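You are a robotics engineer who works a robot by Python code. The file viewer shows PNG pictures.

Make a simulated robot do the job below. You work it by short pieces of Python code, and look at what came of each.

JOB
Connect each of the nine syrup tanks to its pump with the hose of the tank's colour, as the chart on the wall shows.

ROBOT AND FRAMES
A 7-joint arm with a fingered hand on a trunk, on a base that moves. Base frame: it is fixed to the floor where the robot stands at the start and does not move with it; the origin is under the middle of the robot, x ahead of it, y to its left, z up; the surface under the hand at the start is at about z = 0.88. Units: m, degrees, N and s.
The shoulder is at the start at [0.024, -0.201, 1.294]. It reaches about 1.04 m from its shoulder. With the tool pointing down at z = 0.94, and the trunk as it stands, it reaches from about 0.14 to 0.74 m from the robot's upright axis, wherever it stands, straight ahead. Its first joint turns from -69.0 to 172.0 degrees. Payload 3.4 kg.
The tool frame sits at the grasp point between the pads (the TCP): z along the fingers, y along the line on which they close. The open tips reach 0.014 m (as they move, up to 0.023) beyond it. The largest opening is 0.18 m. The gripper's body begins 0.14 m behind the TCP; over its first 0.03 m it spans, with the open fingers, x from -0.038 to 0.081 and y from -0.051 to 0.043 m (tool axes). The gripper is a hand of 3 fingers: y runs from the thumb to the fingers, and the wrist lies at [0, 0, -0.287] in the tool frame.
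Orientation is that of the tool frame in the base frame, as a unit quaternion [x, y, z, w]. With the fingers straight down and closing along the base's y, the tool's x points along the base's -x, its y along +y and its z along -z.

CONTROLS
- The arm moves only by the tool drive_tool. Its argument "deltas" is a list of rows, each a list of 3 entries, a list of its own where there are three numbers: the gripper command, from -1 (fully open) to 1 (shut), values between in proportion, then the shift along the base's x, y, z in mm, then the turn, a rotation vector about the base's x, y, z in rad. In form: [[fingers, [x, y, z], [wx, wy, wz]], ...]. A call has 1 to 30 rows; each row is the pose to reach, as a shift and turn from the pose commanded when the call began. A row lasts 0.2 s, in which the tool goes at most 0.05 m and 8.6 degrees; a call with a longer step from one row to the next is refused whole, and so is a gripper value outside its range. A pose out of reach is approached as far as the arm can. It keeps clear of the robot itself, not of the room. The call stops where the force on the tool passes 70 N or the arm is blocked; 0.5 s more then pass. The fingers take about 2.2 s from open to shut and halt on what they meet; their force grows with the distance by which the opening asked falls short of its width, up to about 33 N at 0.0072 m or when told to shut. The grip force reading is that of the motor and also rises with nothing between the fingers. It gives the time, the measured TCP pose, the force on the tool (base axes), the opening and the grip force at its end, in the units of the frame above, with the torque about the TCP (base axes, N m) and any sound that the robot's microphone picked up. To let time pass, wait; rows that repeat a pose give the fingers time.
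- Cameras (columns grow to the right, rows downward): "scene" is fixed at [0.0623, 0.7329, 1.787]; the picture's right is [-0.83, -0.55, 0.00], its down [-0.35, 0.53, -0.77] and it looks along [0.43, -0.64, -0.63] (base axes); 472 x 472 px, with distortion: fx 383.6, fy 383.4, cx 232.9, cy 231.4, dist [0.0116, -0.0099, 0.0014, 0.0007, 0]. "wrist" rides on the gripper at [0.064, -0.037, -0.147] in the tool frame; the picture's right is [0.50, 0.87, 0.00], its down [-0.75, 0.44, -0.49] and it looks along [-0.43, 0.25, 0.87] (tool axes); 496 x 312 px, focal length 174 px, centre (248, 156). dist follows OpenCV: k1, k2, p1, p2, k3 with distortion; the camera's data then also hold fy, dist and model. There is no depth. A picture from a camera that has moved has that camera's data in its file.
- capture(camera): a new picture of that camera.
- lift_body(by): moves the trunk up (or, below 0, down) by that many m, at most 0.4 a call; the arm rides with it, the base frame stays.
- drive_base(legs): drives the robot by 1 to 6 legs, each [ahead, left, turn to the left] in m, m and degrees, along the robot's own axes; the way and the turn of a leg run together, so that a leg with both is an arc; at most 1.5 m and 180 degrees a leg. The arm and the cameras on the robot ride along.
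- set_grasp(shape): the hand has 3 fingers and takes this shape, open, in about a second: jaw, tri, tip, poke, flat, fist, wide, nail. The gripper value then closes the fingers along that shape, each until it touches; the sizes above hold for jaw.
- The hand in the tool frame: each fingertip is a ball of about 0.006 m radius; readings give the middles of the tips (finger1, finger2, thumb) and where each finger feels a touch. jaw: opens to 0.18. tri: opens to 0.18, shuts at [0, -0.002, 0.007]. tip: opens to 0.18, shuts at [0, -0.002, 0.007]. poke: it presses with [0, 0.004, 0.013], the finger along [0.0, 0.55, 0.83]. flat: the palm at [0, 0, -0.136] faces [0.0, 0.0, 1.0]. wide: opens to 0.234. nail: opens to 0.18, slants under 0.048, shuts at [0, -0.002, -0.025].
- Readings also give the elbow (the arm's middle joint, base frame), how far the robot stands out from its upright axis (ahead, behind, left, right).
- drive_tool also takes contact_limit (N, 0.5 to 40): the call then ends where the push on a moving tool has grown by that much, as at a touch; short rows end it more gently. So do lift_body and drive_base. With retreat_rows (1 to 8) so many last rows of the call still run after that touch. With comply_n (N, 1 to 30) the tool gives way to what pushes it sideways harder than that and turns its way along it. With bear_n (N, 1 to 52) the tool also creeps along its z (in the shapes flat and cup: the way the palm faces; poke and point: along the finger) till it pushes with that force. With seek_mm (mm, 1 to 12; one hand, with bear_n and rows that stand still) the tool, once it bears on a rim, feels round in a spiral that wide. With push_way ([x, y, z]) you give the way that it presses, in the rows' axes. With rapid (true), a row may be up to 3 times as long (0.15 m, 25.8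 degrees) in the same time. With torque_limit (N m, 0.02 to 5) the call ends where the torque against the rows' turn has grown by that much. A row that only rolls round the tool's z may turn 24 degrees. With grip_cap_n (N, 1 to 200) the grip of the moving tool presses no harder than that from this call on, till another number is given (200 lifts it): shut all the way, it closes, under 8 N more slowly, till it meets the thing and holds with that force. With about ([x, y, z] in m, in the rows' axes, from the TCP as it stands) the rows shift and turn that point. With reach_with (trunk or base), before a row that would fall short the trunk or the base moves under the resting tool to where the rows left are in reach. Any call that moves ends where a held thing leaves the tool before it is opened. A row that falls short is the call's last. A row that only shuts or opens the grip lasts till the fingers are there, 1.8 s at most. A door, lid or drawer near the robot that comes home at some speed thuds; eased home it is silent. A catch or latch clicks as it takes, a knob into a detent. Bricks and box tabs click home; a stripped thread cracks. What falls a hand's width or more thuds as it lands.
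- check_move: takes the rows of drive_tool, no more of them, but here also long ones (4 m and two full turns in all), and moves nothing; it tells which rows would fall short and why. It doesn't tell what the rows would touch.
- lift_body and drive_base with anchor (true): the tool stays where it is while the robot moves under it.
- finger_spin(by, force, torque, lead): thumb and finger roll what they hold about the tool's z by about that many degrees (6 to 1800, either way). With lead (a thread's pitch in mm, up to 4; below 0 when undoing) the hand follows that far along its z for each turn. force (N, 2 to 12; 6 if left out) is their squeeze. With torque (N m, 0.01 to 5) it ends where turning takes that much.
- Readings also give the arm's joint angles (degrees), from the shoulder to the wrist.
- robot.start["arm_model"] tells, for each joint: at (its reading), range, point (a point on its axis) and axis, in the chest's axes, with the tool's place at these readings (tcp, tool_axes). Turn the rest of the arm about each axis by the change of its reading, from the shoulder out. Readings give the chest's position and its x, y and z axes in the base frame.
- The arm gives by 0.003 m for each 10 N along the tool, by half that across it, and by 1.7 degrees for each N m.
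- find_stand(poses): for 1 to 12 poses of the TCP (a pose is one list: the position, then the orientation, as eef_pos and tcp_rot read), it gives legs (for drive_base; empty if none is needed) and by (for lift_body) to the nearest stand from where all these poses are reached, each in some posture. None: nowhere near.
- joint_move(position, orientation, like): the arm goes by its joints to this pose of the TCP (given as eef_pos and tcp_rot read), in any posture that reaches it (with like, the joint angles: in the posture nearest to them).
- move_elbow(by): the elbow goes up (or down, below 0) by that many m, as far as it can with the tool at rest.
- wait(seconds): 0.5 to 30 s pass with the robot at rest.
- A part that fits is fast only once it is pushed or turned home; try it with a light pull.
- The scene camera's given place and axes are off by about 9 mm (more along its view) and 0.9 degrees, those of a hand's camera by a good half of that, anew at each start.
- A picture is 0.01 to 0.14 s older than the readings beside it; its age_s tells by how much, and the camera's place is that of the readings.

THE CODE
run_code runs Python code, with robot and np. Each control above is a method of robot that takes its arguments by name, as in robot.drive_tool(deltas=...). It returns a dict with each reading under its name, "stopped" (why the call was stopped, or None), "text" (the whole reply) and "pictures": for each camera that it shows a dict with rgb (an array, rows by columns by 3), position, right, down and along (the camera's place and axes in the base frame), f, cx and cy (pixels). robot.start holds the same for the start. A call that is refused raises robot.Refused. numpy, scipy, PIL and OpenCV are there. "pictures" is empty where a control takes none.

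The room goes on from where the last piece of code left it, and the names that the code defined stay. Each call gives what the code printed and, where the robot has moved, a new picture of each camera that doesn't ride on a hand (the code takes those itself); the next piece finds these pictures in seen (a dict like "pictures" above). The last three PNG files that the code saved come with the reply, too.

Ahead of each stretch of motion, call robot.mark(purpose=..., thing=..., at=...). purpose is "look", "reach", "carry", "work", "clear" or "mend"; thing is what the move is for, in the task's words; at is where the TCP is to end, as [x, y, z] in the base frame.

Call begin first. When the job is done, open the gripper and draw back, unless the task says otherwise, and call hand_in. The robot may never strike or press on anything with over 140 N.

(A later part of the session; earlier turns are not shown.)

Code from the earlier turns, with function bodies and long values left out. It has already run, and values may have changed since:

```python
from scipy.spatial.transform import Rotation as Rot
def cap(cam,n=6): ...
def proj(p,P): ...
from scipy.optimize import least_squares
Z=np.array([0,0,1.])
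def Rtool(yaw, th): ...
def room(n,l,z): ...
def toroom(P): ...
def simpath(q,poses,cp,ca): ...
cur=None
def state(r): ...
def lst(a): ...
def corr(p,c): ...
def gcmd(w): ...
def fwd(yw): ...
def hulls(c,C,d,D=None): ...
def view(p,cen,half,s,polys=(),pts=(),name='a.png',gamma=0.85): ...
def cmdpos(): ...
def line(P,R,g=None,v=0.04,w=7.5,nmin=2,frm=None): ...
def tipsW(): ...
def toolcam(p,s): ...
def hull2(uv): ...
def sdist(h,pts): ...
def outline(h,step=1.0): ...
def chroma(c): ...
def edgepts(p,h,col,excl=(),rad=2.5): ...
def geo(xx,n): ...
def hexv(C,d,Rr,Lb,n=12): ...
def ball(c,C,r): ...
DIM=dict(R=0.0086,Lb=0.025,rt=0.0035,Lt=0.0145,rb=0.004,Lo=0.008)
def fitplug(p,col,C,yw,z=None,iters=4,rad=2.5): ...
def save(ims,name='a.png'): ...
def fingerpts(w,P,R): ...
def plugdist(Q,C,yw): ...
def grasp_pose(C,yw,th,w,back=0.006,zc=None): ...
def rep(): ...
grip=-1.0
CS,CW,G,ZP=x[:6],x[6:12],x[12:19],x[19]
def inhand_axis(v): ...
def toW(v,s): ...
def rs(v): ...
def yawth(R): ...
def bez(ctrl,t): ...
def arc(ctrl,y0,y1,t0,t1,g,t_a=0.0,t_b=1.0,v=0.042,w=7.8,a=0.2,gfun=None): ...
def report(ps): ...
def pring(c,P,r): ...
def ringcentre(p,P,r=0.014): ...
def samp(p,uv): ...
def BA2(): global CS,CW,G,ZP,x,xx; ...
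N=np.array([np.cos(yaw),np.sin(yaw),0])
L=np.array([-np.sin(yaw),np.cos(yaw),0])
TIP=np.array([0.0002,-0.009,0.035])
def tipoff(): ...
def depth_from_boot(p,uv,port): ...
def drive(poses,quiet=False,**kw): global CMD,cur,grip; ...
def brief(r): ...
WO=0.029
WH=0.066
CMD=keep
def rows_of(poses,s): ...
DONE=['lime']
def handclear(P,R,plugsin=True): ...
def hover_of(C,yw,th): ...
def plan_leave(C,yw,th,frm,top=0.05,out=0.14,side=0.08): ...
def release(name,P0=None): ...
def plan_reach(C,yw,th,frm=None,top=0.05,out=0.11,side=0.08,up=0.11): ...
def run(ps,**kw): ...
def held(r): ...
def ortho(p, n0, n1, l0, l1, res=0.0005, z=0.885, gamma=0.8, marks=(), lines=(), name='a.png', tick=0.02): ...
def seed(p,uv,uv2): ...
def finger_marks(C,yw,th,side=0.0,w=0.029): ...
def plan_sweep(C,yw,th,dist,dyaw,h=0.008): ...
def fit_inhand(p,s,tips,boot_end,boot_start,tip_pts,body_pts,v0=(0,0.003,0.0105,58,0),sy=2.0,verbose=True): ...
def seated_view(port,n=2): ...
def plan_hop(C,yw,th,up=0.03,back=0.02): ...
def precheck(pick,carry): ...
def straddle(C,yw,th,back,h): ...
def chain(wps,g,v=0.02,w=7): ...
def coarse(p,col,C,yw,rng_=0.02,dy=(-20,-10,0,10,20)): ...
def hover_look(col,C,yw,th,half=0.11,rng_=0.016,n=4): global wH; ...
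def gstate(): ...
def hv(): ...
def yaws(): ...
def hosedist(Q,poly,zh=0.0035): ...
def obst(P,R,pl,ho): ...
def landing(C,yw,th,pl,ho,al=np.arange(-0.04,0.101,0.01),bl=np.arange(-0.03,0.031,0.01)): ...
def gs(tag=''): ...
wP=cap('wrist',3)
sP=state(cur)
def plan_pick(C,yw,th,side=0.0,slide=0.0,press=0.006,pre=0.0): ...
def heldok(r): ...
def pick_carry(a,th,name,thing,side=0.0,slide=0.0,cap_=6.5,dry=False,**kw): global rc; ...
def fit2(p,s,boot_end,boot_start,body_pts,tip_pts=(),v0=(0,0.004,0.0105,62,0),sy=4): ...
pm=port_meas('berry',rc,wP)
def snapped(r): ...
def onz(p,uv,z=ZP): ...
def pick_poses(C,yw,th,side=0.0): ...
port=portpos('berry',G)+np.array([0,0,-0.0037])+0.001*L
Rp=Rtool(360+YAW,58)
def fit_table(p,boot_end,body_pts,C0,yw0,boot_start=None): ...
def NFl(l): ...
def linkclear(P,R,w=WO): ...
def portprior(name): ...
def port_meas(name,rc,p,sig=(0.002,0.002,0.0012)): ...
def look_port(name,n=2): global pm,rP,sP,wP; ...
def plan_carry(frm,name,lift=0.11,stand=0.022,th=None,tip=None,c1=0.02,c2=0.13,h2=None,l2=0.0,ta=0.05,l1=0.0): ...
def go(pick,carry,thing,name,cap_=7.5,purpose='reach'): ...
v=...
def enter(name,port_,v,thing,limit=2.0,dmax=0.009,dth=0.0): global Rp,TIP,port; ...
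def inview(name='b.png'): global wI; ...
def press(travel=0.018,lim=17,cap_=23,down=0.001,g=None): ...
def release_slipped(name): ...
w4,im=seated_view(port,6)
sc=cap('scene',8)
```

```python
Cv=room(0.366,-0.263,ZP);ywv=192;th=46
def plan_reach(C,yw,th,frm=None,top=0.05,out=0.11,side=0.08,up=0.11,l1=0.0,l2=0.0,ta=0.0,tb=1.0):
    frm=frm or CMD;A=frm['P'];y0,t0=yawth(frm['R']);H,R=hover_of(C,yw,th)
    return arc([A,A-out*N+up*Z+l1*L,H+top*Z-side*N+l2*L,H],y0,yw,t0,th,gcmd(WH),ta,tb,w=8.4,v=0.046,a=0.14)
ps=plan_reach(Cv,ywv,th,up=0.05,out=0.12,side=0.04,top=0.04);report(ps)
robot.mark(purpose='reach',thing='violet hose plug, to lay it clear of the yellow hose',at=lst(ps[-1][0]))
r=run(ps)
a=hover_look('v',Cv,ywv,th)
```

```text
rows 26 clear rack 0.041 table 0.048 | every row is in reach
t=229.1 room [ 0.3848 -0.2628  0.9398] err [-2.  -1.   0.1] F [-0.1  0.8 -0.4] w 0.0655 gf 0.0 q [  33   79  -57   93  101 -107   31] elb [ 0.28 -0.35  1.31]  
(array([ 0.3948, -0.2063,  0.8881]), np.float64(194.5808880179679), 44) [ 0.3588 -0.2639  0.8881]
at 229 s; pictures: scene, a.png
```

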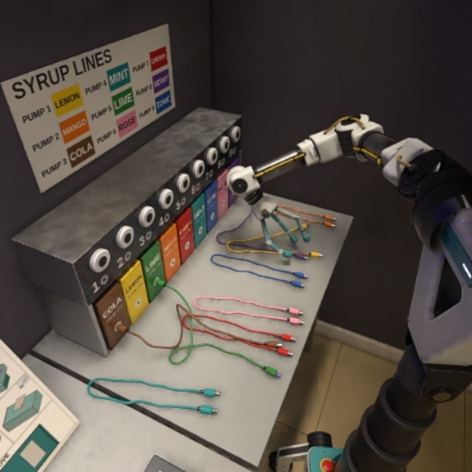

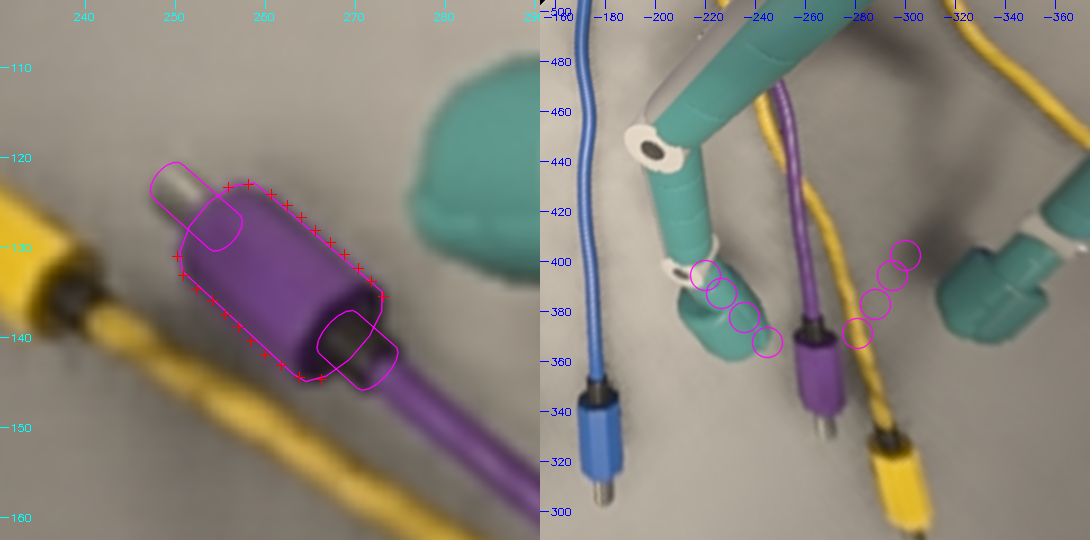

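```python
def wT(th): return float(np.interp(th,[45,49,53,57],[0.016,0.0135,0.0115,0.0095]))
def plan_pick(C,yw,th,shift=0.0,dyaw=0.0,h=0.0065,press=0.0075,yoff=0.0):
    # shift: sweep of the plug to the robot's left (+) or right (-) of its axis before closing
    P,R=pick_poses(C,yw+yoff,th);g=gcmd(WO);H=CMD['P'];s_=-fwd(yw+90)
    B=P+(h if shift else 0.003)*Z
    rv=Rot.from_matrix(R@CMD['R'].T).as_rotvec();D=B-H
    ps=[(H+D*np.array([min(1,t*1.12),min(1,t*1.12),t]),Rot.from_rotvec(rv*min(1,t*1.2)).as_matrix()@CMD['R'],g) for t in(0.15,0.45,0.75,0.93,1.0)]
    if shift:
        sg=np.sign(shift);m=abs(shift)+0.004
        for f,hh in((0.2,h),(0.55,h-0.0005),(0.85,min(h,0.003)),(1.0,0.001)):
            ps.append((pick_poses(C+sg*m*f*s_,yw+yoff+dyaw*f,th)[0]+hh*Z,Rtool(yw+yoff+dyaw*f,th),g))
        P,R=pick_poses(C+shift*s_,yw+yoff+dyaw,th)
    E=P-press*Z;gg=gcmd(wT(th))
    ps+=[(P-0.0005*Z,R,g),(P-0.004*Z,R,g),(E,R,gcmd(0.023)),(E,R,gg),(E,R,gg),(E,R,gg)]
    return ps
pick=plan_pick(a[0],a[1],46,shift=0.024,dyaw=-7)
E,R,g=pick[-1];Pd,Rd=pick_poses(room(0.378,-0.347,ZP),213,47);Pd=Pd+0.0005*Z
hop=arc([E,E+0.085*Z,Pd+0.075*Z,Pd],a[1]-7,213,46,47,g,t_a=0.15,t_b=0.85,v=0.03,a=0.2)
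print([toroom(p[0]).round(3) for p in pick[4:10]]);precheck(pick,hop)
robot.mark(purpose='reach',thing='violet hose plug',at=lst(E))
r=drive(pick,grip_cap_n=7.5);gs('closed')
if heldok(r):
    robot.mark(purpose='carry',thing='violet hose plug, clear of the yellow hose',at=lst(Pd))
    r=drive(hop);gs('hopped')
view(cap('wrist',1),(250,140),60,8,gamma=0.6,name='b.png')
```

```text
[array([ 0.368, -0.263,  0.906]), array([ 0.367, -0.258,  0.906]), array([ 0.366, -0.248,  0.906]), array([ 0.365, -0.24 ,  0.903]), array([ 0.365, -0.236,  0.901]), array([ 0.365, -0.24 ,  0.899])]
pick rows 15 carry rows 8 clear 0.045 0.000 | every row is in reach
t=232.7 room [ 0.3632 -0.2405  0.895 ] err [-2.  -0.2  2.8] F [ 1.2 -0.4  4.1] w 0.0214 gf 7.6 q [  29   76  -58   92  102 -101   34] elb [ 0.28 -0.34  1.3 ]  
      touch [[0.0078, 0.0041, 0.0074], [-0.009, 0.0056, 0.0074], [-0.0001, -0.0116, 0.0093]] tips [[0.0115, 0.0039, 0.0065], [-0.0128, 0.0043, 0.0055], [0.0006, -0.0145, 0.0064]]
   closed F y 4.1 halfx 12.2  T y -14.5  dy 18.6 dz 0.4 gf 7.6 touch [True, True, True]  W [0.8876 0.8881 0.901 ]
t=234.9 room [ 0.3848 -0.343   0.9003] err [-1.5  0.2  0. ] F [ 0.5  0.2 -0.3] w 0.0189 gf 7.7 q [  28   77  -60   91   84 -106   10] elb [ 0.27 -0.35  1.3 ]  
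      touch [[0.0084, 0.0052, 0.0052], [-0.0091, 0.0052, 0.0063], [0.0005, -0.0081, 0.0093]] tips [[0.0119, 0.0052, 0.0056], [-0.0122, 0.0063, 0.0061], [0.0006, -0.012, 0.0064]]
   hopped F y 5.8 halfx 12.1  T y -12.0  dy 17.8 dz 0.6 gf 7.7 touch [True, True, True]  W [0.8927 0.8915 0.9048]
at 235 s; pictures: scene, b.png
```

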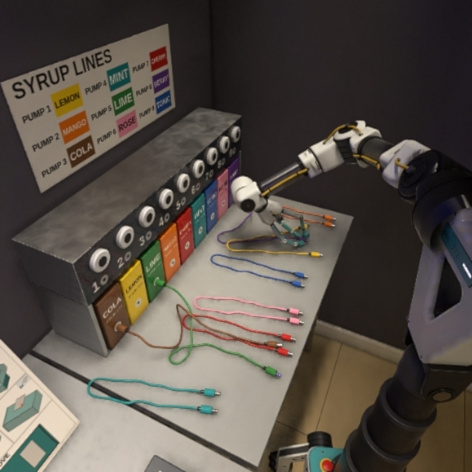

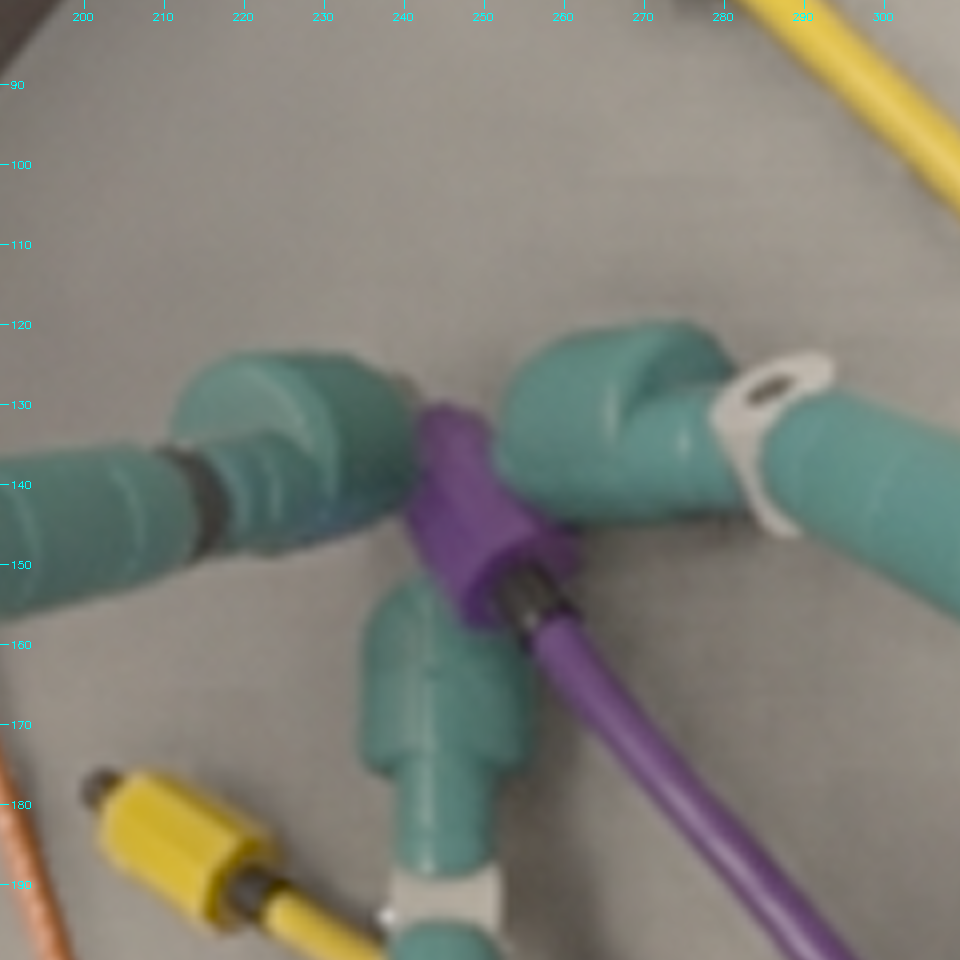

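```python
w5=cap('wrist',2);C0=onz(w5,(212.5,185));d=C0-onz(w5,(224,192));yw=np.degrees(np.arctan2(d[1],d[0]))%360
ay=fitplug(w5,'y',C0,yw);print(toroom(ay[0]),ay[1],ay[2])
th=49;P=CMD['P'].copy();R=CMD['R'];H,Rh=hover_of(ay[0],ay[1],th);g=gcmd(0.03)
robot.mark(purpose='clear',thing='violet hose plug',at=lst(P))
r=drive([(P-0.003*Z,R,grip),(P-0.003*Z,R,g)],quiet=True)
A=CMD['P'];robot.mark(purpose='reach',thing='yellow hose plug',at=lst(H))
ps=arc([A,A+0.04*Z,H+0.015*Z,H],213,ay[1],47,th,g,t_a=0.25,w=7,v=0.03,gfun=lambda t:g if t<0.25 else gcmd(WH));report(ps)
r=drive(ps)
a=hover_look('y',ay[0],ay[1],th)
sc=cap('scene',4);ortho(sc,0.26,0.72,-0.58,0.3,res=0.0008,name='c.png');
```

```text
[ 0.402  -0.4217  0.8881] 238.24810592146207 44
rows 7 clear rack 0.055 table 0.013 | every row is in reach
t=238.5 room [ 0.4174 -0.405   0.9399] err [1.5 0.3 0.1] F [-0.  -0.2 -0.3] w 0.0662 gf 0.1 q [  28   82  -62   99   68 -107   -7] elb [ 0.26 -0.36  1.32]  
(array([ 0.4606, -0.3575,  0.8881]), np.float64(236.64003436427205), 45) [ 0.4009 -0.4235  0.8881]
at 239 s; pictures: scene, a.png, c.png
```

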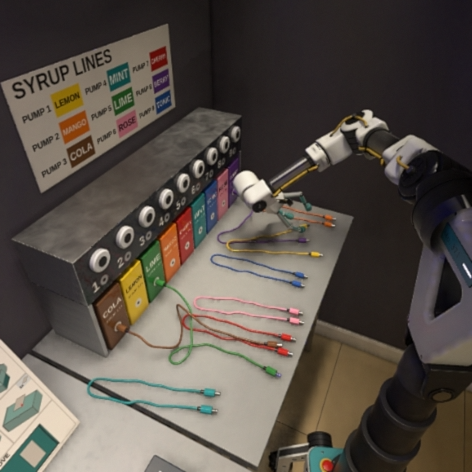

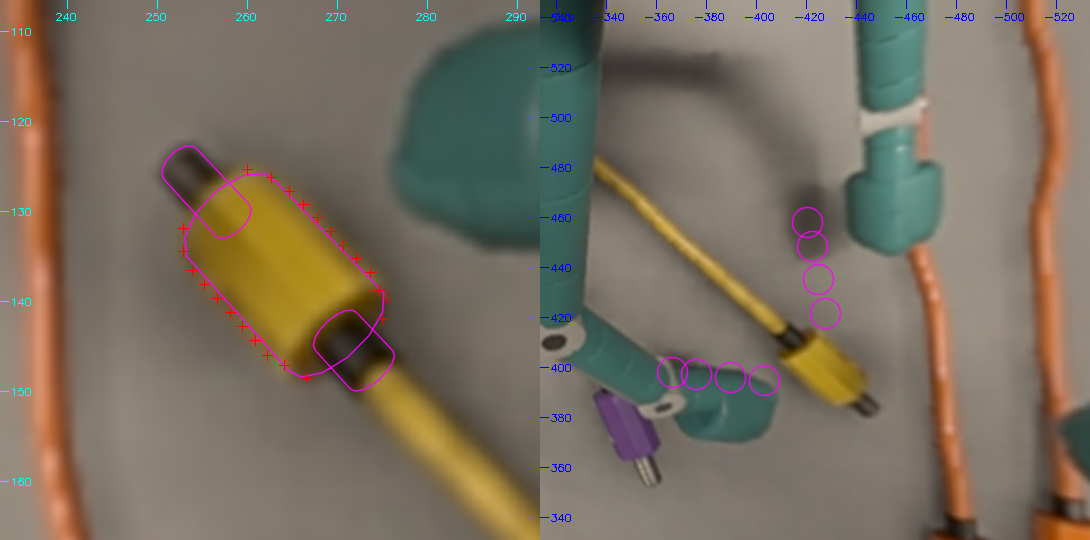

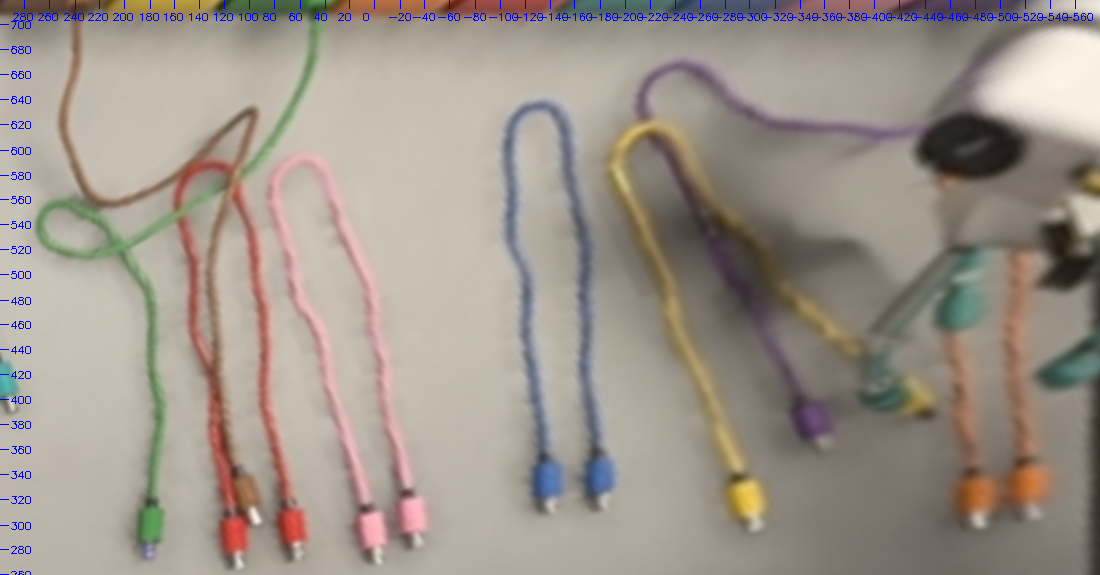

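```python
def plan(a,th,name,pk={},**kw):
    pick=plan_pick(a[0],a[1],th,**pk);carry=plan_carry(dict(P=pick[-1][0],R=pick[-1][1],g=pick[-1][2]),name,**kw)
    ok=precheck(pick,carry);return pick,carry,ok
def showpath(pick,carry,k=3):
    s=state(cur);out=simpath(s['q'],[(P,R) for P,R,g in pick+carry],s['cp'],s['ca'])[len(pick):]
    for i in list(range(0,len(carry),k))+[len(carry)-1]:
        P,R,g=carry[i];print(toroom(P).round(3),np.round(yawth(R)),np.round(handclear(P,R),3),out[i][0].round(0),round(out[i][1],4))
pick,carry,ok=plan(a,49,'lemon',lift=0.2,c1=0.08,c2=0.11,l2=-0.04,h2=0.12,l1=0.05)
showpath(pick,carry)
```

```text
pick rows 11 carry rows 22 clear 0.064 0.002 | every row is in reach
[ 0.409 -0.415  0.898] [237.  49.] [0.096 0.007] [ 28. 110. -84. 107. 100. -29. -31.] 0.0
[ 0.436 -0.378  0.965] [247.  49.] [0.083 0.075] [ 31. 114. -76. 113. 101. -40. -37.] 0.0
[ 0.471 -0.284  1.024] [270.  50.] [0.128 0.134] [ 34. 113. -62. 121.  97. -54. -45.] 0.0
[ 0.505 -0.16   1.048] [293.  50.] [0.158 0.159] [ 34.  99. -47. 125.  91. -72. -49.] 0.0
[ 0.541 -0.03   1.045] [316.  51.] [0.146 0.155] [ 43.  73. -45. 122.  81. -93. -57.] 0.0
[0.581 0.084 1.017] [339.  51.] [0.119 0.128] [ 59.  55. -63. 110.  77. -95. -74.] 0.0
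[0.626 0.16  0.972] [361.  52.] [0.086 0.083] [ 68.  43. -77.  93.  76. -88. -98.] 0.0
[0.65  0.176 0.947] [369.  52.] [0.064 0.058] [  71.   38.  -84.   85.   78.  -83. -108.] 0.0
[0.65  0.176 0.947] [369.  52.] [0.064 0.058] [  71.   38.  -84.   85.   78.  -83. -108.] 0.0
at 239 s; pictures: scene
```

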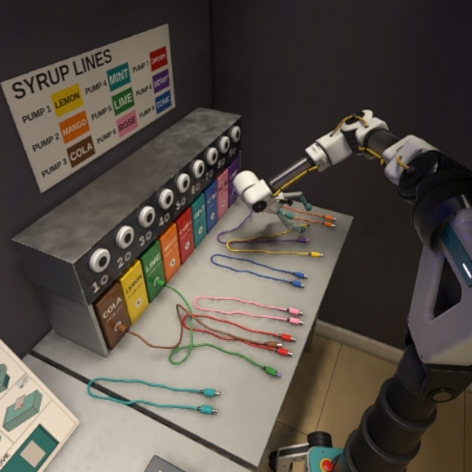

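```python
if go(pick,carry,'yellow hose plug to the lemon tank','lemon'): rc=look_port('lemon',2)
else: view(cap('wrist',1),(250,140),40,12,gamma=0.6,name='b.png')
```

```text
t=241.2 room [ 0.4065 -0.4169  0.8931] err [-0.7 -0.4  0.8] F [1.1 0.7 2.2] w 0.0223 gf 7.6 q [  28   78  -68   93   67 -101   -7] elb [ 0.27 -0.35  1.3 ]  
      touch [[0.0081, 0.0038, 0.0063], [-0.008, 0.0032, 0.0062], [-0.0001, -0.0103, 0.0086]] tips [[0.0122, 0.0035, 0.0052], [-0.0131, 0.0039, 0.006], [0.0001, -0.0138, 0.0062]]
   closed F y 3.7 halfx 12.7  T y -13.8  dy 17.5 dz 0.6 gf 7.6 touch [True, True, True]  W [0.887  0.8863 0.8994]
t=246.5 room [0.6496 0.1752 0.9467] err [ 0.  -0.4 -0.3] F [-0.8  0.   0.9] w 0.0204 gf 7.7 q [  76   42 -124  113    8  -80  -54] elb [ 0.43 -0.14  1.3 ]  
      touch [[0.0092, 0.0038, 0.0063], [-0.0083, 0.0053, 0.0064], [0.0013, -0.0069, 0.0081]] tips [[0.0123, 0.0041, 0.0056], [-0.012, 0.0065, 0.0061], [0.0006, -0.0109, 0.0048]]
   carried F y 5.3 halfx 12.2  T y -10.9  dy 16.2 dz -1.0 gf 7.7 touch [True, True, True]  W [0.9399 0.9379 0.9523]
ring (array([225.4196, 114.7162]), array([-0.1487,  0.2336]), np.float64(0.14800799401996526), 1.0, np.float64(0.2981850946555293)) off [-0.   0.3  0.1]
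at 246 s; pictures: scene, p.png
```

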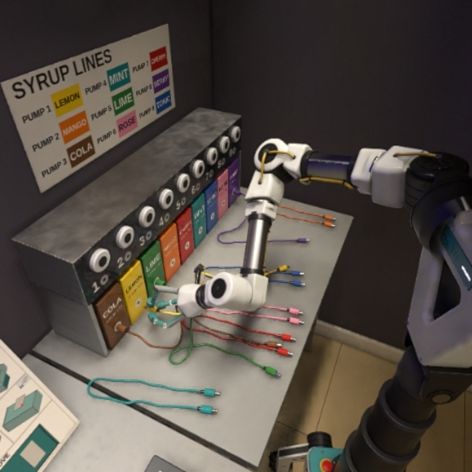

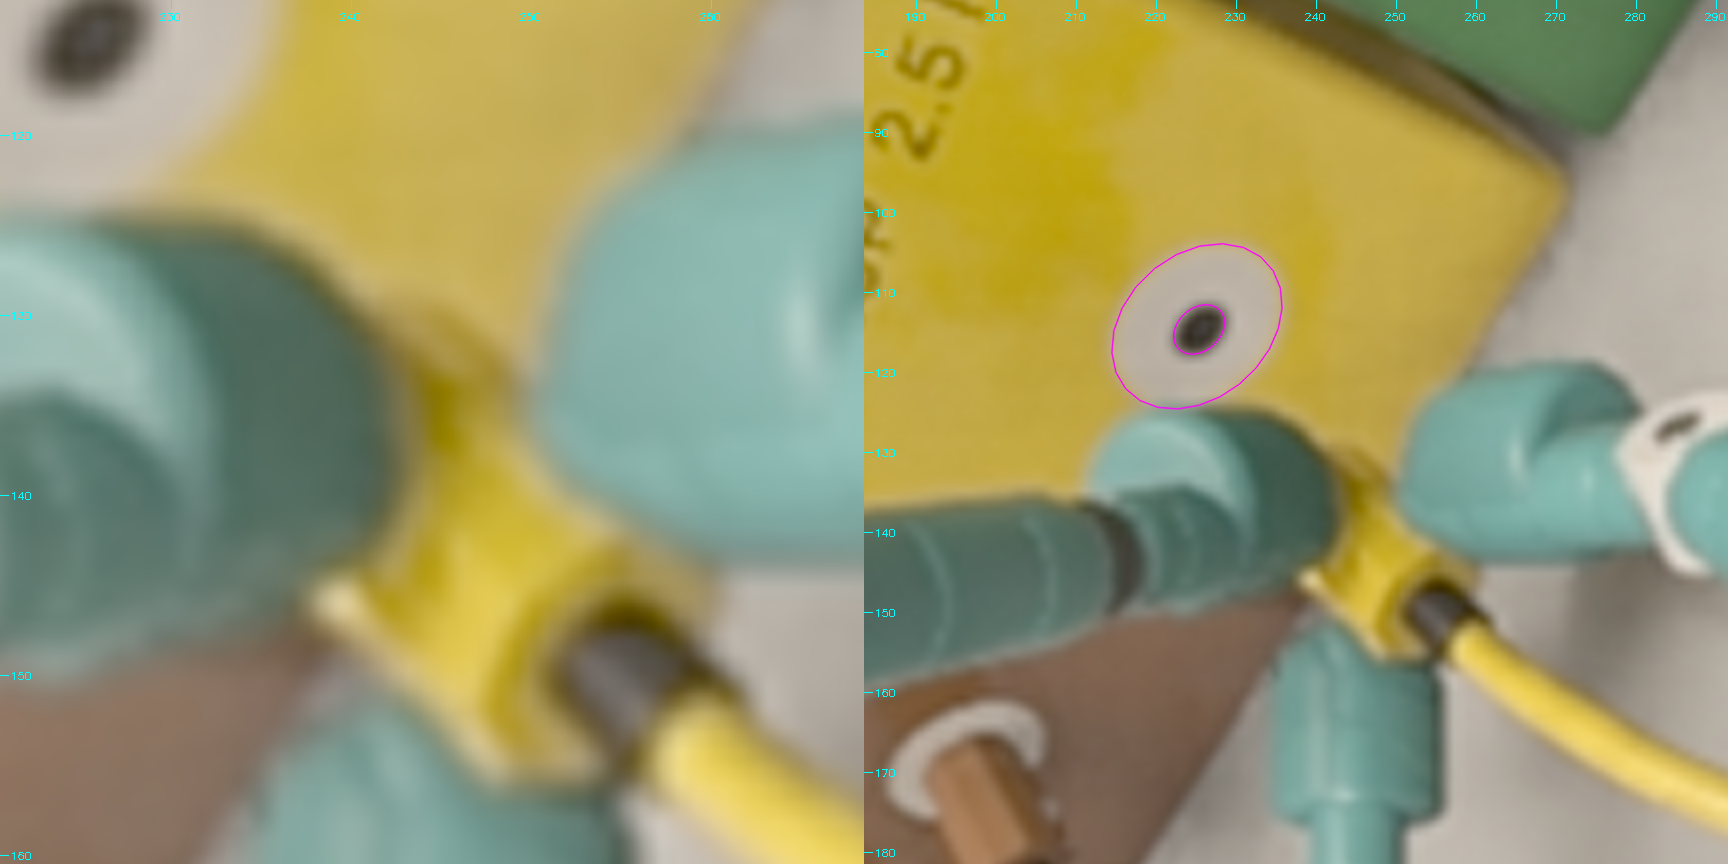

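```python
def fitshow(*A,**K):
    global v
    v,im=fit2(wP,sP,*A,**K);C_,d_=toW(v,sP)
    save([view(wP,(245,139),22,18,hulls(corr(wP,CW),C_,d_),name=None,gamma=0.9),view(wP,(245,139),22,18,name=None,gamma=1.3)],'b.png')
wP=cap('wrist',8)
fitshow((258.3,153.2),(254.5,149.6),[(260.5,145),(248.5,155.6),(243,150),(244,129.8),(248,132)],v0=(0,0,0.012,53,-8),sy=12)
```

```text
[-0.001   0.0007  0.0077 59.6574 -7.5756] sd [2.1 1.6] [ 0.1  0.4 -0.8 -1.1 -1.2  0.5  0.7  0.1 -0.7 -0.6 -1.6 -0.8]
along [-5.3 -2.8  3.1] above axis [-1.9 -4.2 11.4] tip [-0.0045 -0.0123  0.0299]
at 246 s; pictures: b.png
```

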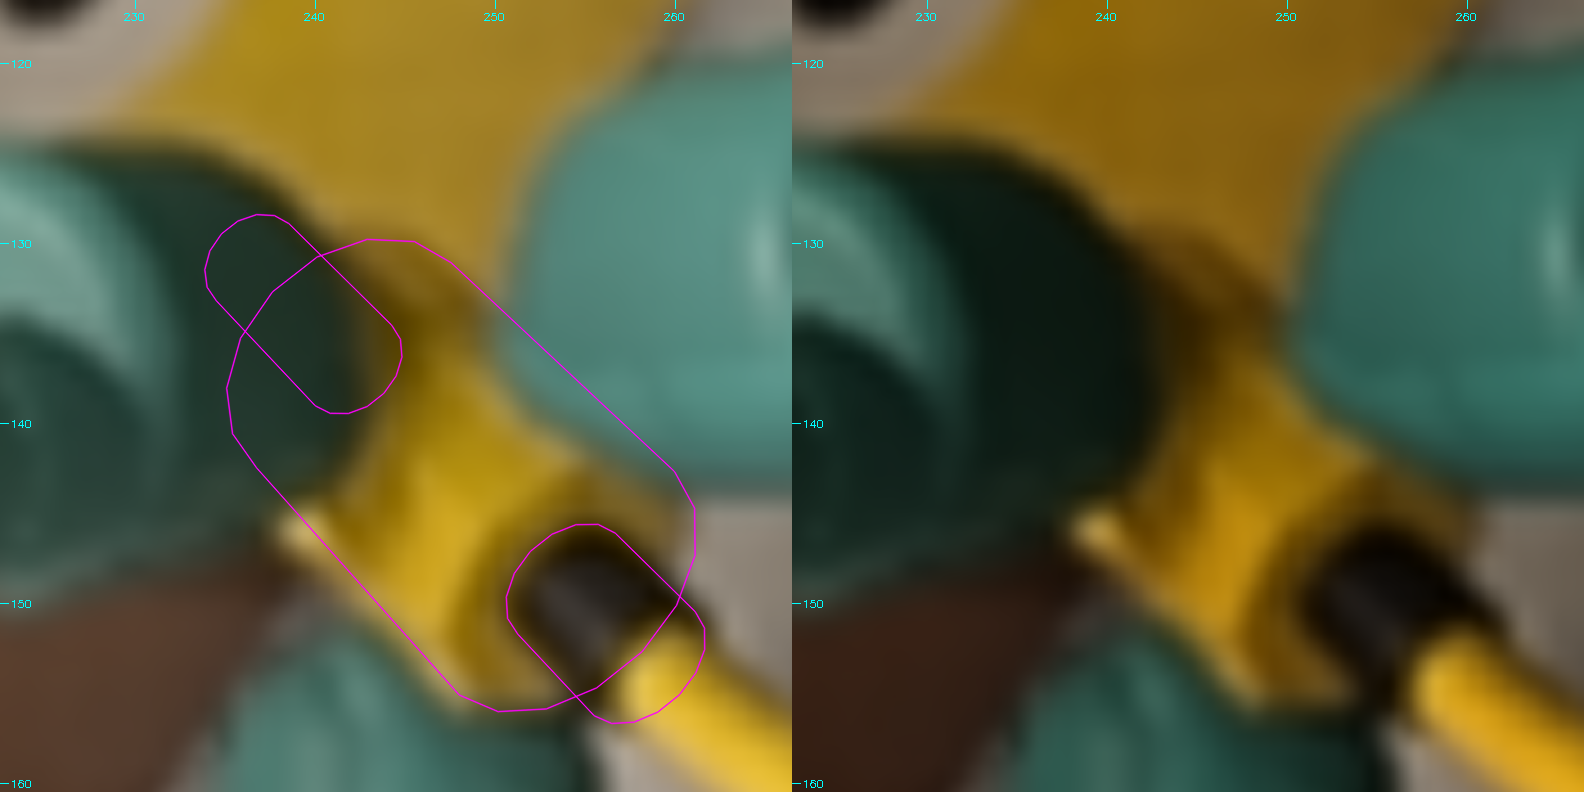

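```python
def fit2(p,s,boot_end,boot_start,body_pts,tip_pts=(),v0=(0,0.0,0.012,53,0),sy=8,along=-0.008):
    cw=corr(p,CW);tips=np.array(rP['fingertips'])
    def rs(v):
        C,d=toW(v,s);Ct,dt=inhand_axis(v);h=hulls(cw,C,d,dict(DIM,R=0.0086))
        up=np.cross([1,0,0],dt);up*=-np.sign(up[1])/np.linalg.norm(up);sd=np.cross(dt,up);T=tips-Ct
        r=[(proj(cw,C-d*0.0204)[0]-boot_end)/0.6,(proj(cw,C-d*0.0124)[0]-boot_start)/0.7]
        r.append(sdist(h[0],np.array(body_pts,float))/0.6)
        if len(tip_pts): r.append(sdist(h[1],np.array(tip_pts,float))/0.6)
        r.append([v[4]/sy,(T[:2]@sd).mean()/0.0007,(T[2]@sd)/0.002,(T[2]@up-0.0127)/0.0008,((T[:2]@dt).mean()-along)/0.0025]);return np.concatenate(r)
    so=least_squares(rs,v0,x_scale=[.001,.001,.001,2,2]);v=so.x;C,d=toW(v,s);Ct,dt=inhand_axis(v)
    up=np.cross([1,0,0],dt);up*=-np.sign(up[1])
    print(v,'sd',np.sqrt(np.diag(np.linalg.inv(so.jac.T@so.jac)))[3:].round(1),so.fun.round(1));print('along',((tips-Ct)@dt*1e3).round(1),'above axis',((tips-Ct)@up*1e3).round(1),'tip',Ct+0.026*dt)
    return v,None
fitshow((258.5,153.4),(254.7,149.8),[(260.8,145),(248.3,156),(243,151),(238.5,146.8),(244,129.6),(248,132)],v0=(0,0,0.012,53,-8),sy=12)
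```

```text
[-0.0019  0.0008  0.0087 57.4798 -8.1777] sd [3.7 0.1] [ 0.1  0.2 -1.  -1.  -0.4  0.6  0.9  1.5  0.7  0.2 -0.7  1.9  1.4 -0.9  1.2]
along [-6.4 -3.8  2.6] above axis [-1.1 -3.4 11.8] tip [-0.0056 -0.0131  0.0304]
at 246 s; pictures: b.png
```

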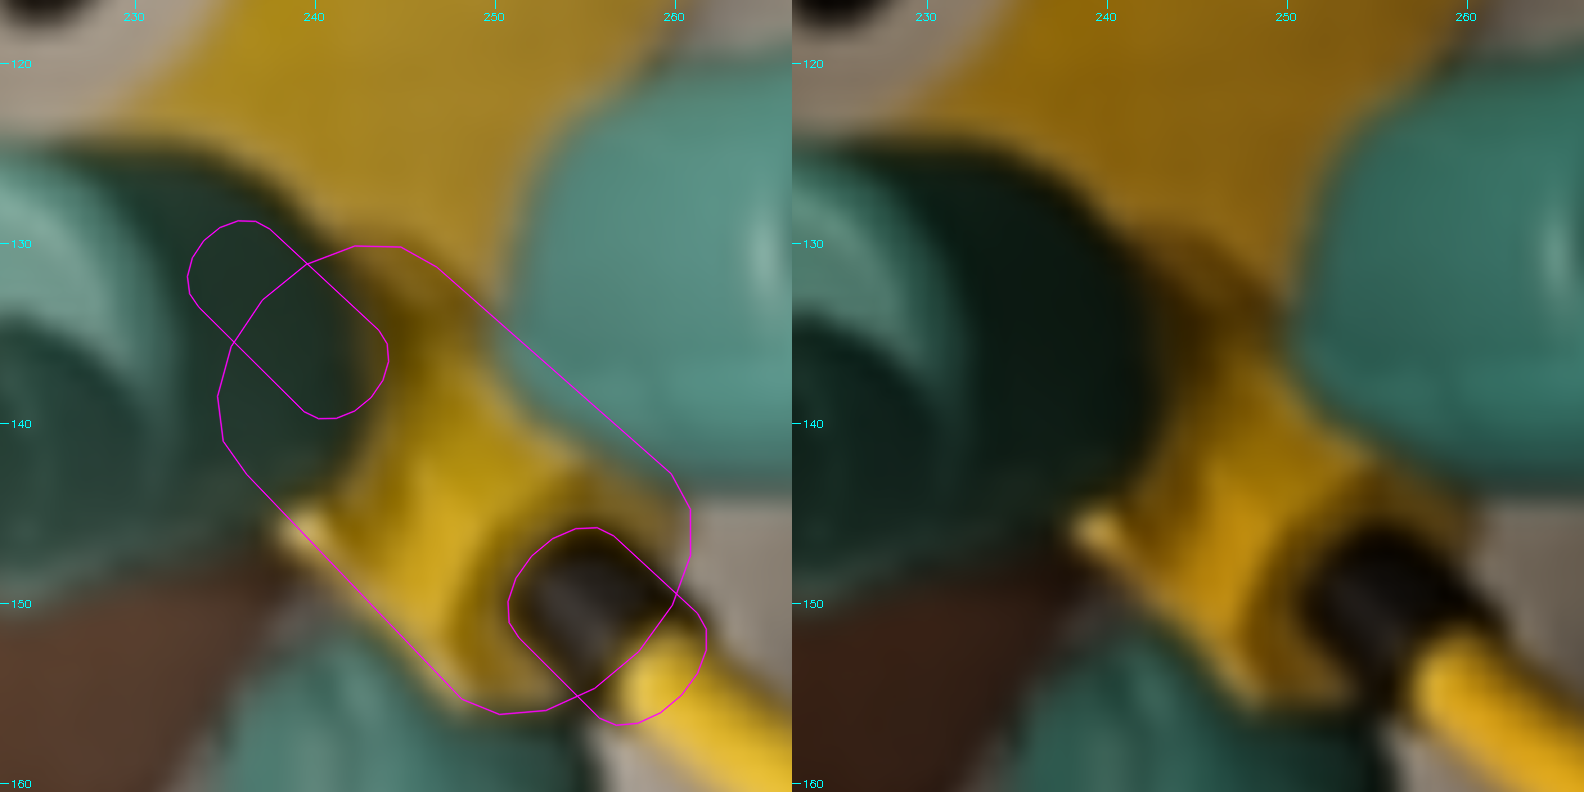

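```python
def gn(rs,v0,h,it=25):
    v=np.array(v0,float);h=np.array(h)
    for k in range(it):
        r=rs(v);J=np.stack([(rs(v+np.eye(len(v))[i]*h[i])-rs(v-np.eye(len(v))[i]*h[i]))/2 for i in range(len(v))],1)
        st=-np.linalg.solve(J.T@J+1e-4*np.eye(len(v)),J.T@r);v=v+0.7*np.clip(st,-15,15)*h
    return v,rs(v),np.linalg.inv(J.T@J)*np.outer(h,h)
def fit2(p,s,boot_end,boot_start,body_pts,tip_pts=(),v0=(0,0.0,0.012,53,0),sy=8,along=-0.008):
    cw=corr(p,CW);tips=np.array(rP['fingertips'])
    def rs(v):
        C,d=toW(v,s);Ct,dt=inhand_axis(v);h=hulls(cw,C,d,dict(DIM,R=0.0086))
        up=np.cross([1,0,0],dt);up*=-np.sign(up[1])/np.linalg.norm(up);sd=np.cross(dt,up);T=tips-Ct
        r=[(proj(cw,C-d*0.0204)[0]-boot_end)/0.6,(proj(cw,C-d*0.0124)[0]-boot_start)/0.7]
        r.append(sdist(h[0],np.array(body_pts,float))/0.6)
        if len(tip_pts): r.append(sdist(h[1],np.array(tip_pts,float))/0.6)
        r.append([v[4]/sy,(T[:2]@sd).mean()/0.0007,(T[2]@sd)/0.002,(T[2]@up-0.0127)/0.0008,((T[:2]@dt).mean()-along)/0.0025]);return np.concatenate(r)
    v,res,S=gn(rs,v0,[2e-4,2e-4,2e-4,0.5,0.5]);C,d=toW(v,s);Ct,dt=inhand_axis(v)
    up=np.cross([1,0,0],dt);up*=-np.sign(up[1])
    print(v,'sd',(np.sqrt(np.diag(S))*[1e3,1e3,1e3,1,1]).round(1),res.round(1));print('along',((tips-Ct)@dt*1e3).round(1),'above axis',((tips-Ct)@up*1e3).round(1),'tip',Ct+0.026*dt)
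    return v,None
fitshow((258.5,153.4),(254.7,149.8),[(260.8,145),(248.3,156),(243,151),(238.5,146.8),(244,129.6),(248,132)],v0=(0,0,0.012,53,-8),sy=12)
```

```text
[-0.0019  0.0006  0.0088 55.9795 -7.6415] sd [0.5 0.4 1.1 3.3 1.6] [ 0.3  0.4 -1.  -0.9 -0.3  0.6  0.8  1.4  0.4  0.2 -0.6  1.9  1.4 -1.2  1.1]
along [-6.4 -4.1  2.8] above axis [-1.1 -3.3 11.7] tip [-0.0054 -0.0138  0.0301]
at 246 s; pictures: b.png
```

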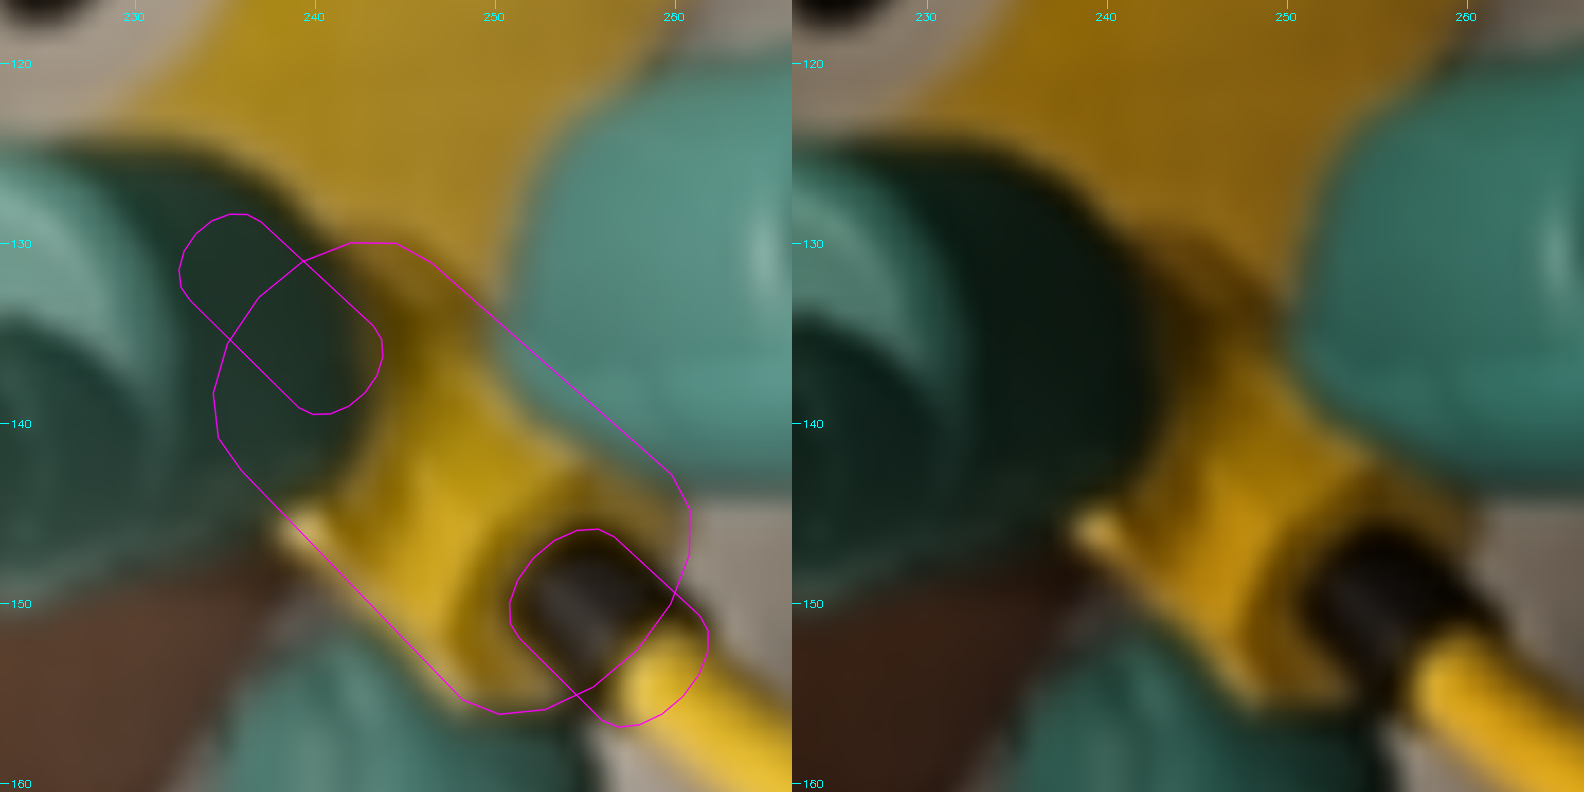

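```python
d=enter('lemon',pm,v,'yellow hose plug into the lemon tank');inview()
```

```text
pre [-5.5  0.6 -0.3]
t=249.2 room [0.6715 0.1739 0.9465] err [-0.2  0.2 -0.5] F [-1.8 -0.2 -0.1] w 0.0196 gf 7.2 q [  74   38 -122  107    9  -85  -51] elb [ 0.44 -0.12  1.28] STOP stopped in row 4: the force on the tool changed by as much as was asked; th 
      touch [[0.0075, 0.0041, 0.0061], [-0.0076, 0.0052, 0.0064], [0.001, -0.0052, 0.0063]] tips [[0.012, 0.0038, 0.0062], [-0.012, 0.0065, 0.0061], [0.0001, -0.0105, 0.0042]]
in [-3.2 -0.5  0.6]
   entered F y 5.2 halfx 12.0  T y -10.5  dy 15.7 dz -2.0 gf 7.2 touch [True, True, True]  W [0.9398 0.9378 0.9528]
at 249 s; pictures: scene, b.png
```

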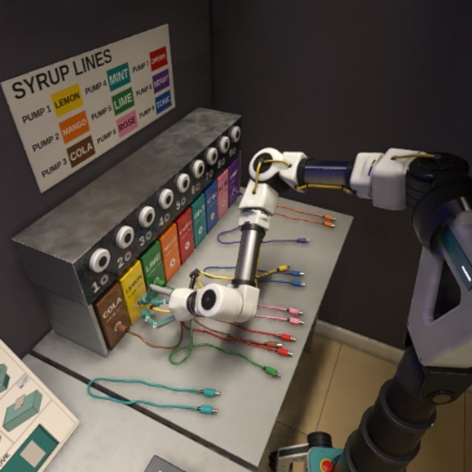

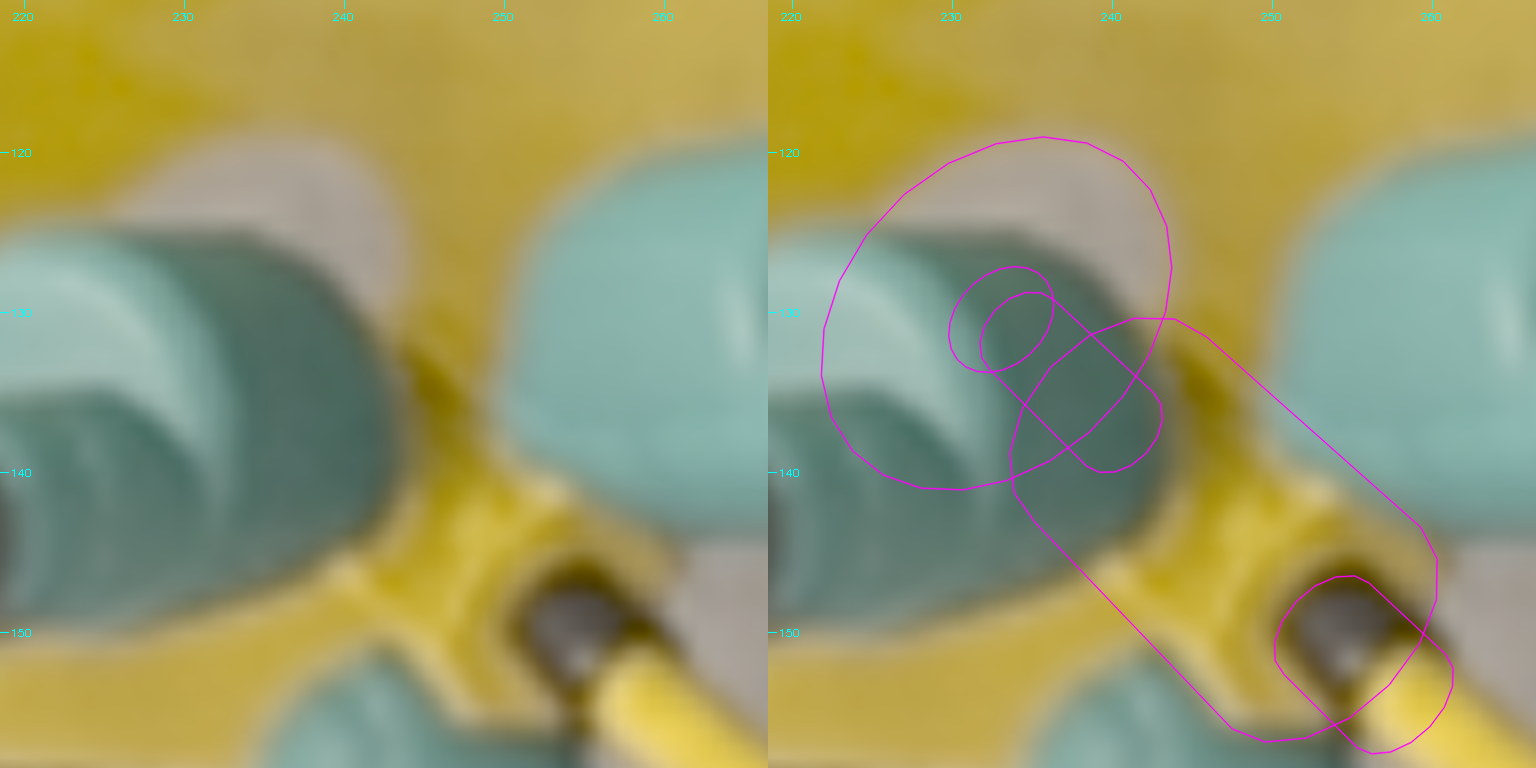

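```python
wP=cap('wrist',12);sP=state(cur);rP=cur
save([view(wP,(245,139),22,18,name=None,gamma=0.9),view(wP,(245,139),22,18,name=None,gamma=1.6)],'b.png')
```

```text
at 249 s; pictures: b.png
```

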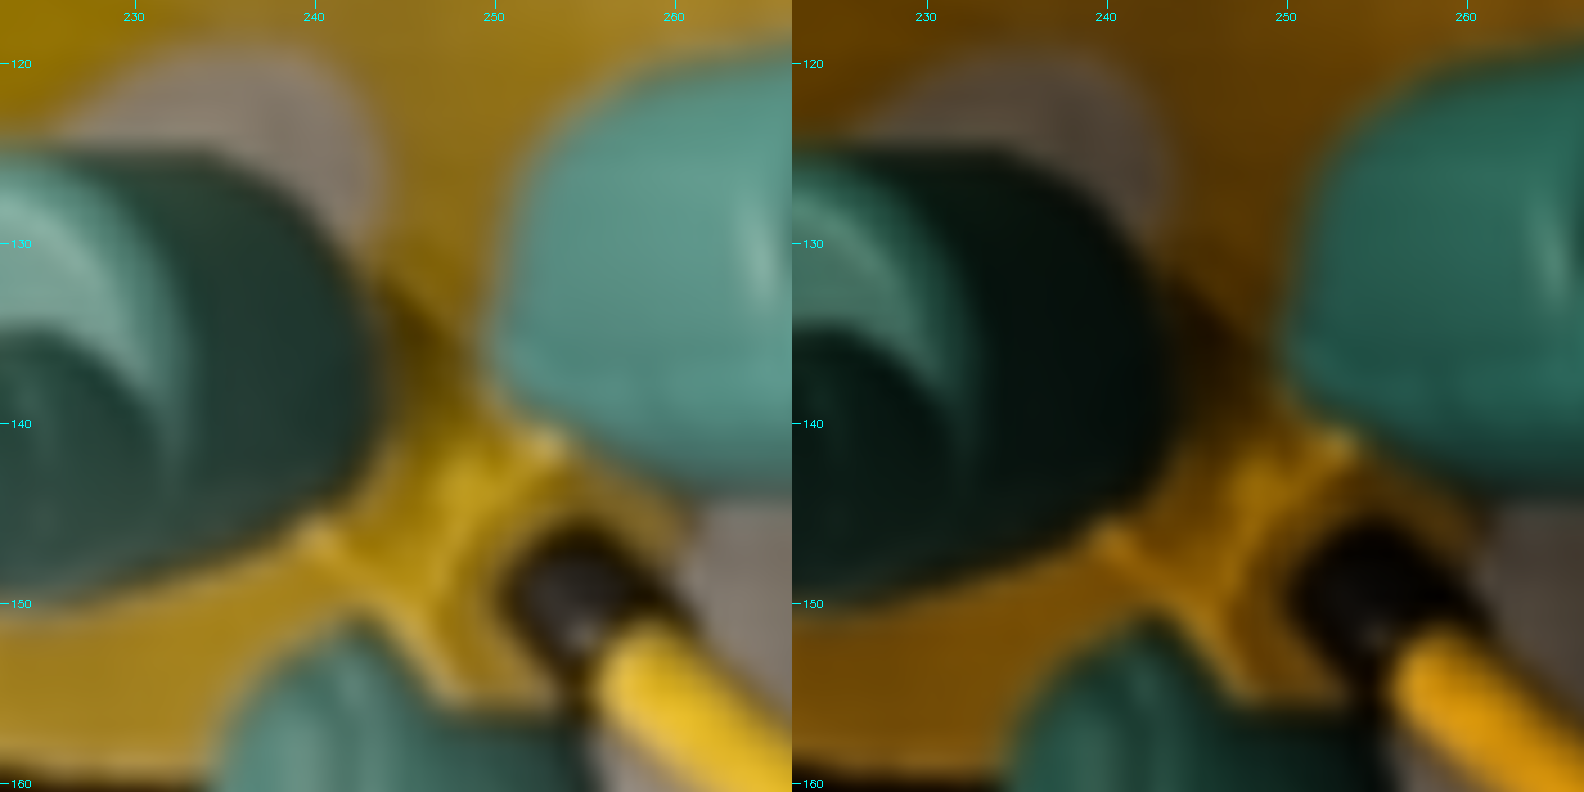

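```python
def reenter(limit=2.2,dmax=0.009,gap=0.0003,extra=np.zeros(3)):
    global TIP
    s=state(cur);T=s['P']+s['R']@TIP;o=corr(wP,CW)['position'];d=T-o
    T2=o+d*(((port-o)@N-gap)/(d@N));TIP=s['R'].T@(T2-s['P'])-s['R'].T@extra;print('now',tipoff(),'TIP',TIP)
    P=CMD['P'].copy()
    r=drive([(P-0.0025*N,Rp,grip),(port-0.0035*N-Rp@TIP,Rp,grip),(port-0.003*N-Rp@TIP,Rp,grip)],quiet=True);print('pre',tipoff(),toroom(np.array(r['ft_force'])).round(1))
    e=tipoff()/1e3;e=room(0,e[1],e[2])
    r=drive([(port+dn*N-Rp@TIP-0.8*e,Rp,grip) for dn in np.arange(-0.001,dmax+1e-6,0.002)],contact_limit=limit);print('in',tipoff());gs('entered')
    return tipoff()[0]
d=reenter(gap=0.0005);inview()
```

```text
now [-0.5  0.5 -1.7] TIP [-0.0067 -0.0134  0.0335]
pre [-4.5 -0.4 -0.5] [ 0.2 -0.2 -0.3]
t=251.5 room [0.6728 0.1725 0.9482] err [ 0.2 -1.1  0.1] F [-1.1  0.5 -0.2] w 0.0206 gf 7.5 q [  74   38 -122  107   10  -86  -51] elb [ 0.43 -0.12  1.28] STOP stopped in row 4: the force on the tool changed by as much as was asked; th 
      touch [[0.0087, 0.0042, 0.0046], [-0.0084, 0.0053, 0.0064], [0.0019, -0.0048, 0.0068]] tips [[0.013, 0.0029, 0.0045], [-0.012, 0.0065, 0.0061], [0.0001, -0.0105, 0.0042]]
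in [ 0.8 -1.1 -0. ]
   entered F y 4.7 halfx 12.5  T y -10.5  dy 15.2 dz -1.1 gf 7.5 touch [True, True, True]  W [0.9432 0.9395 0.9545]
at 252 s; pictures: scene, b.png
```

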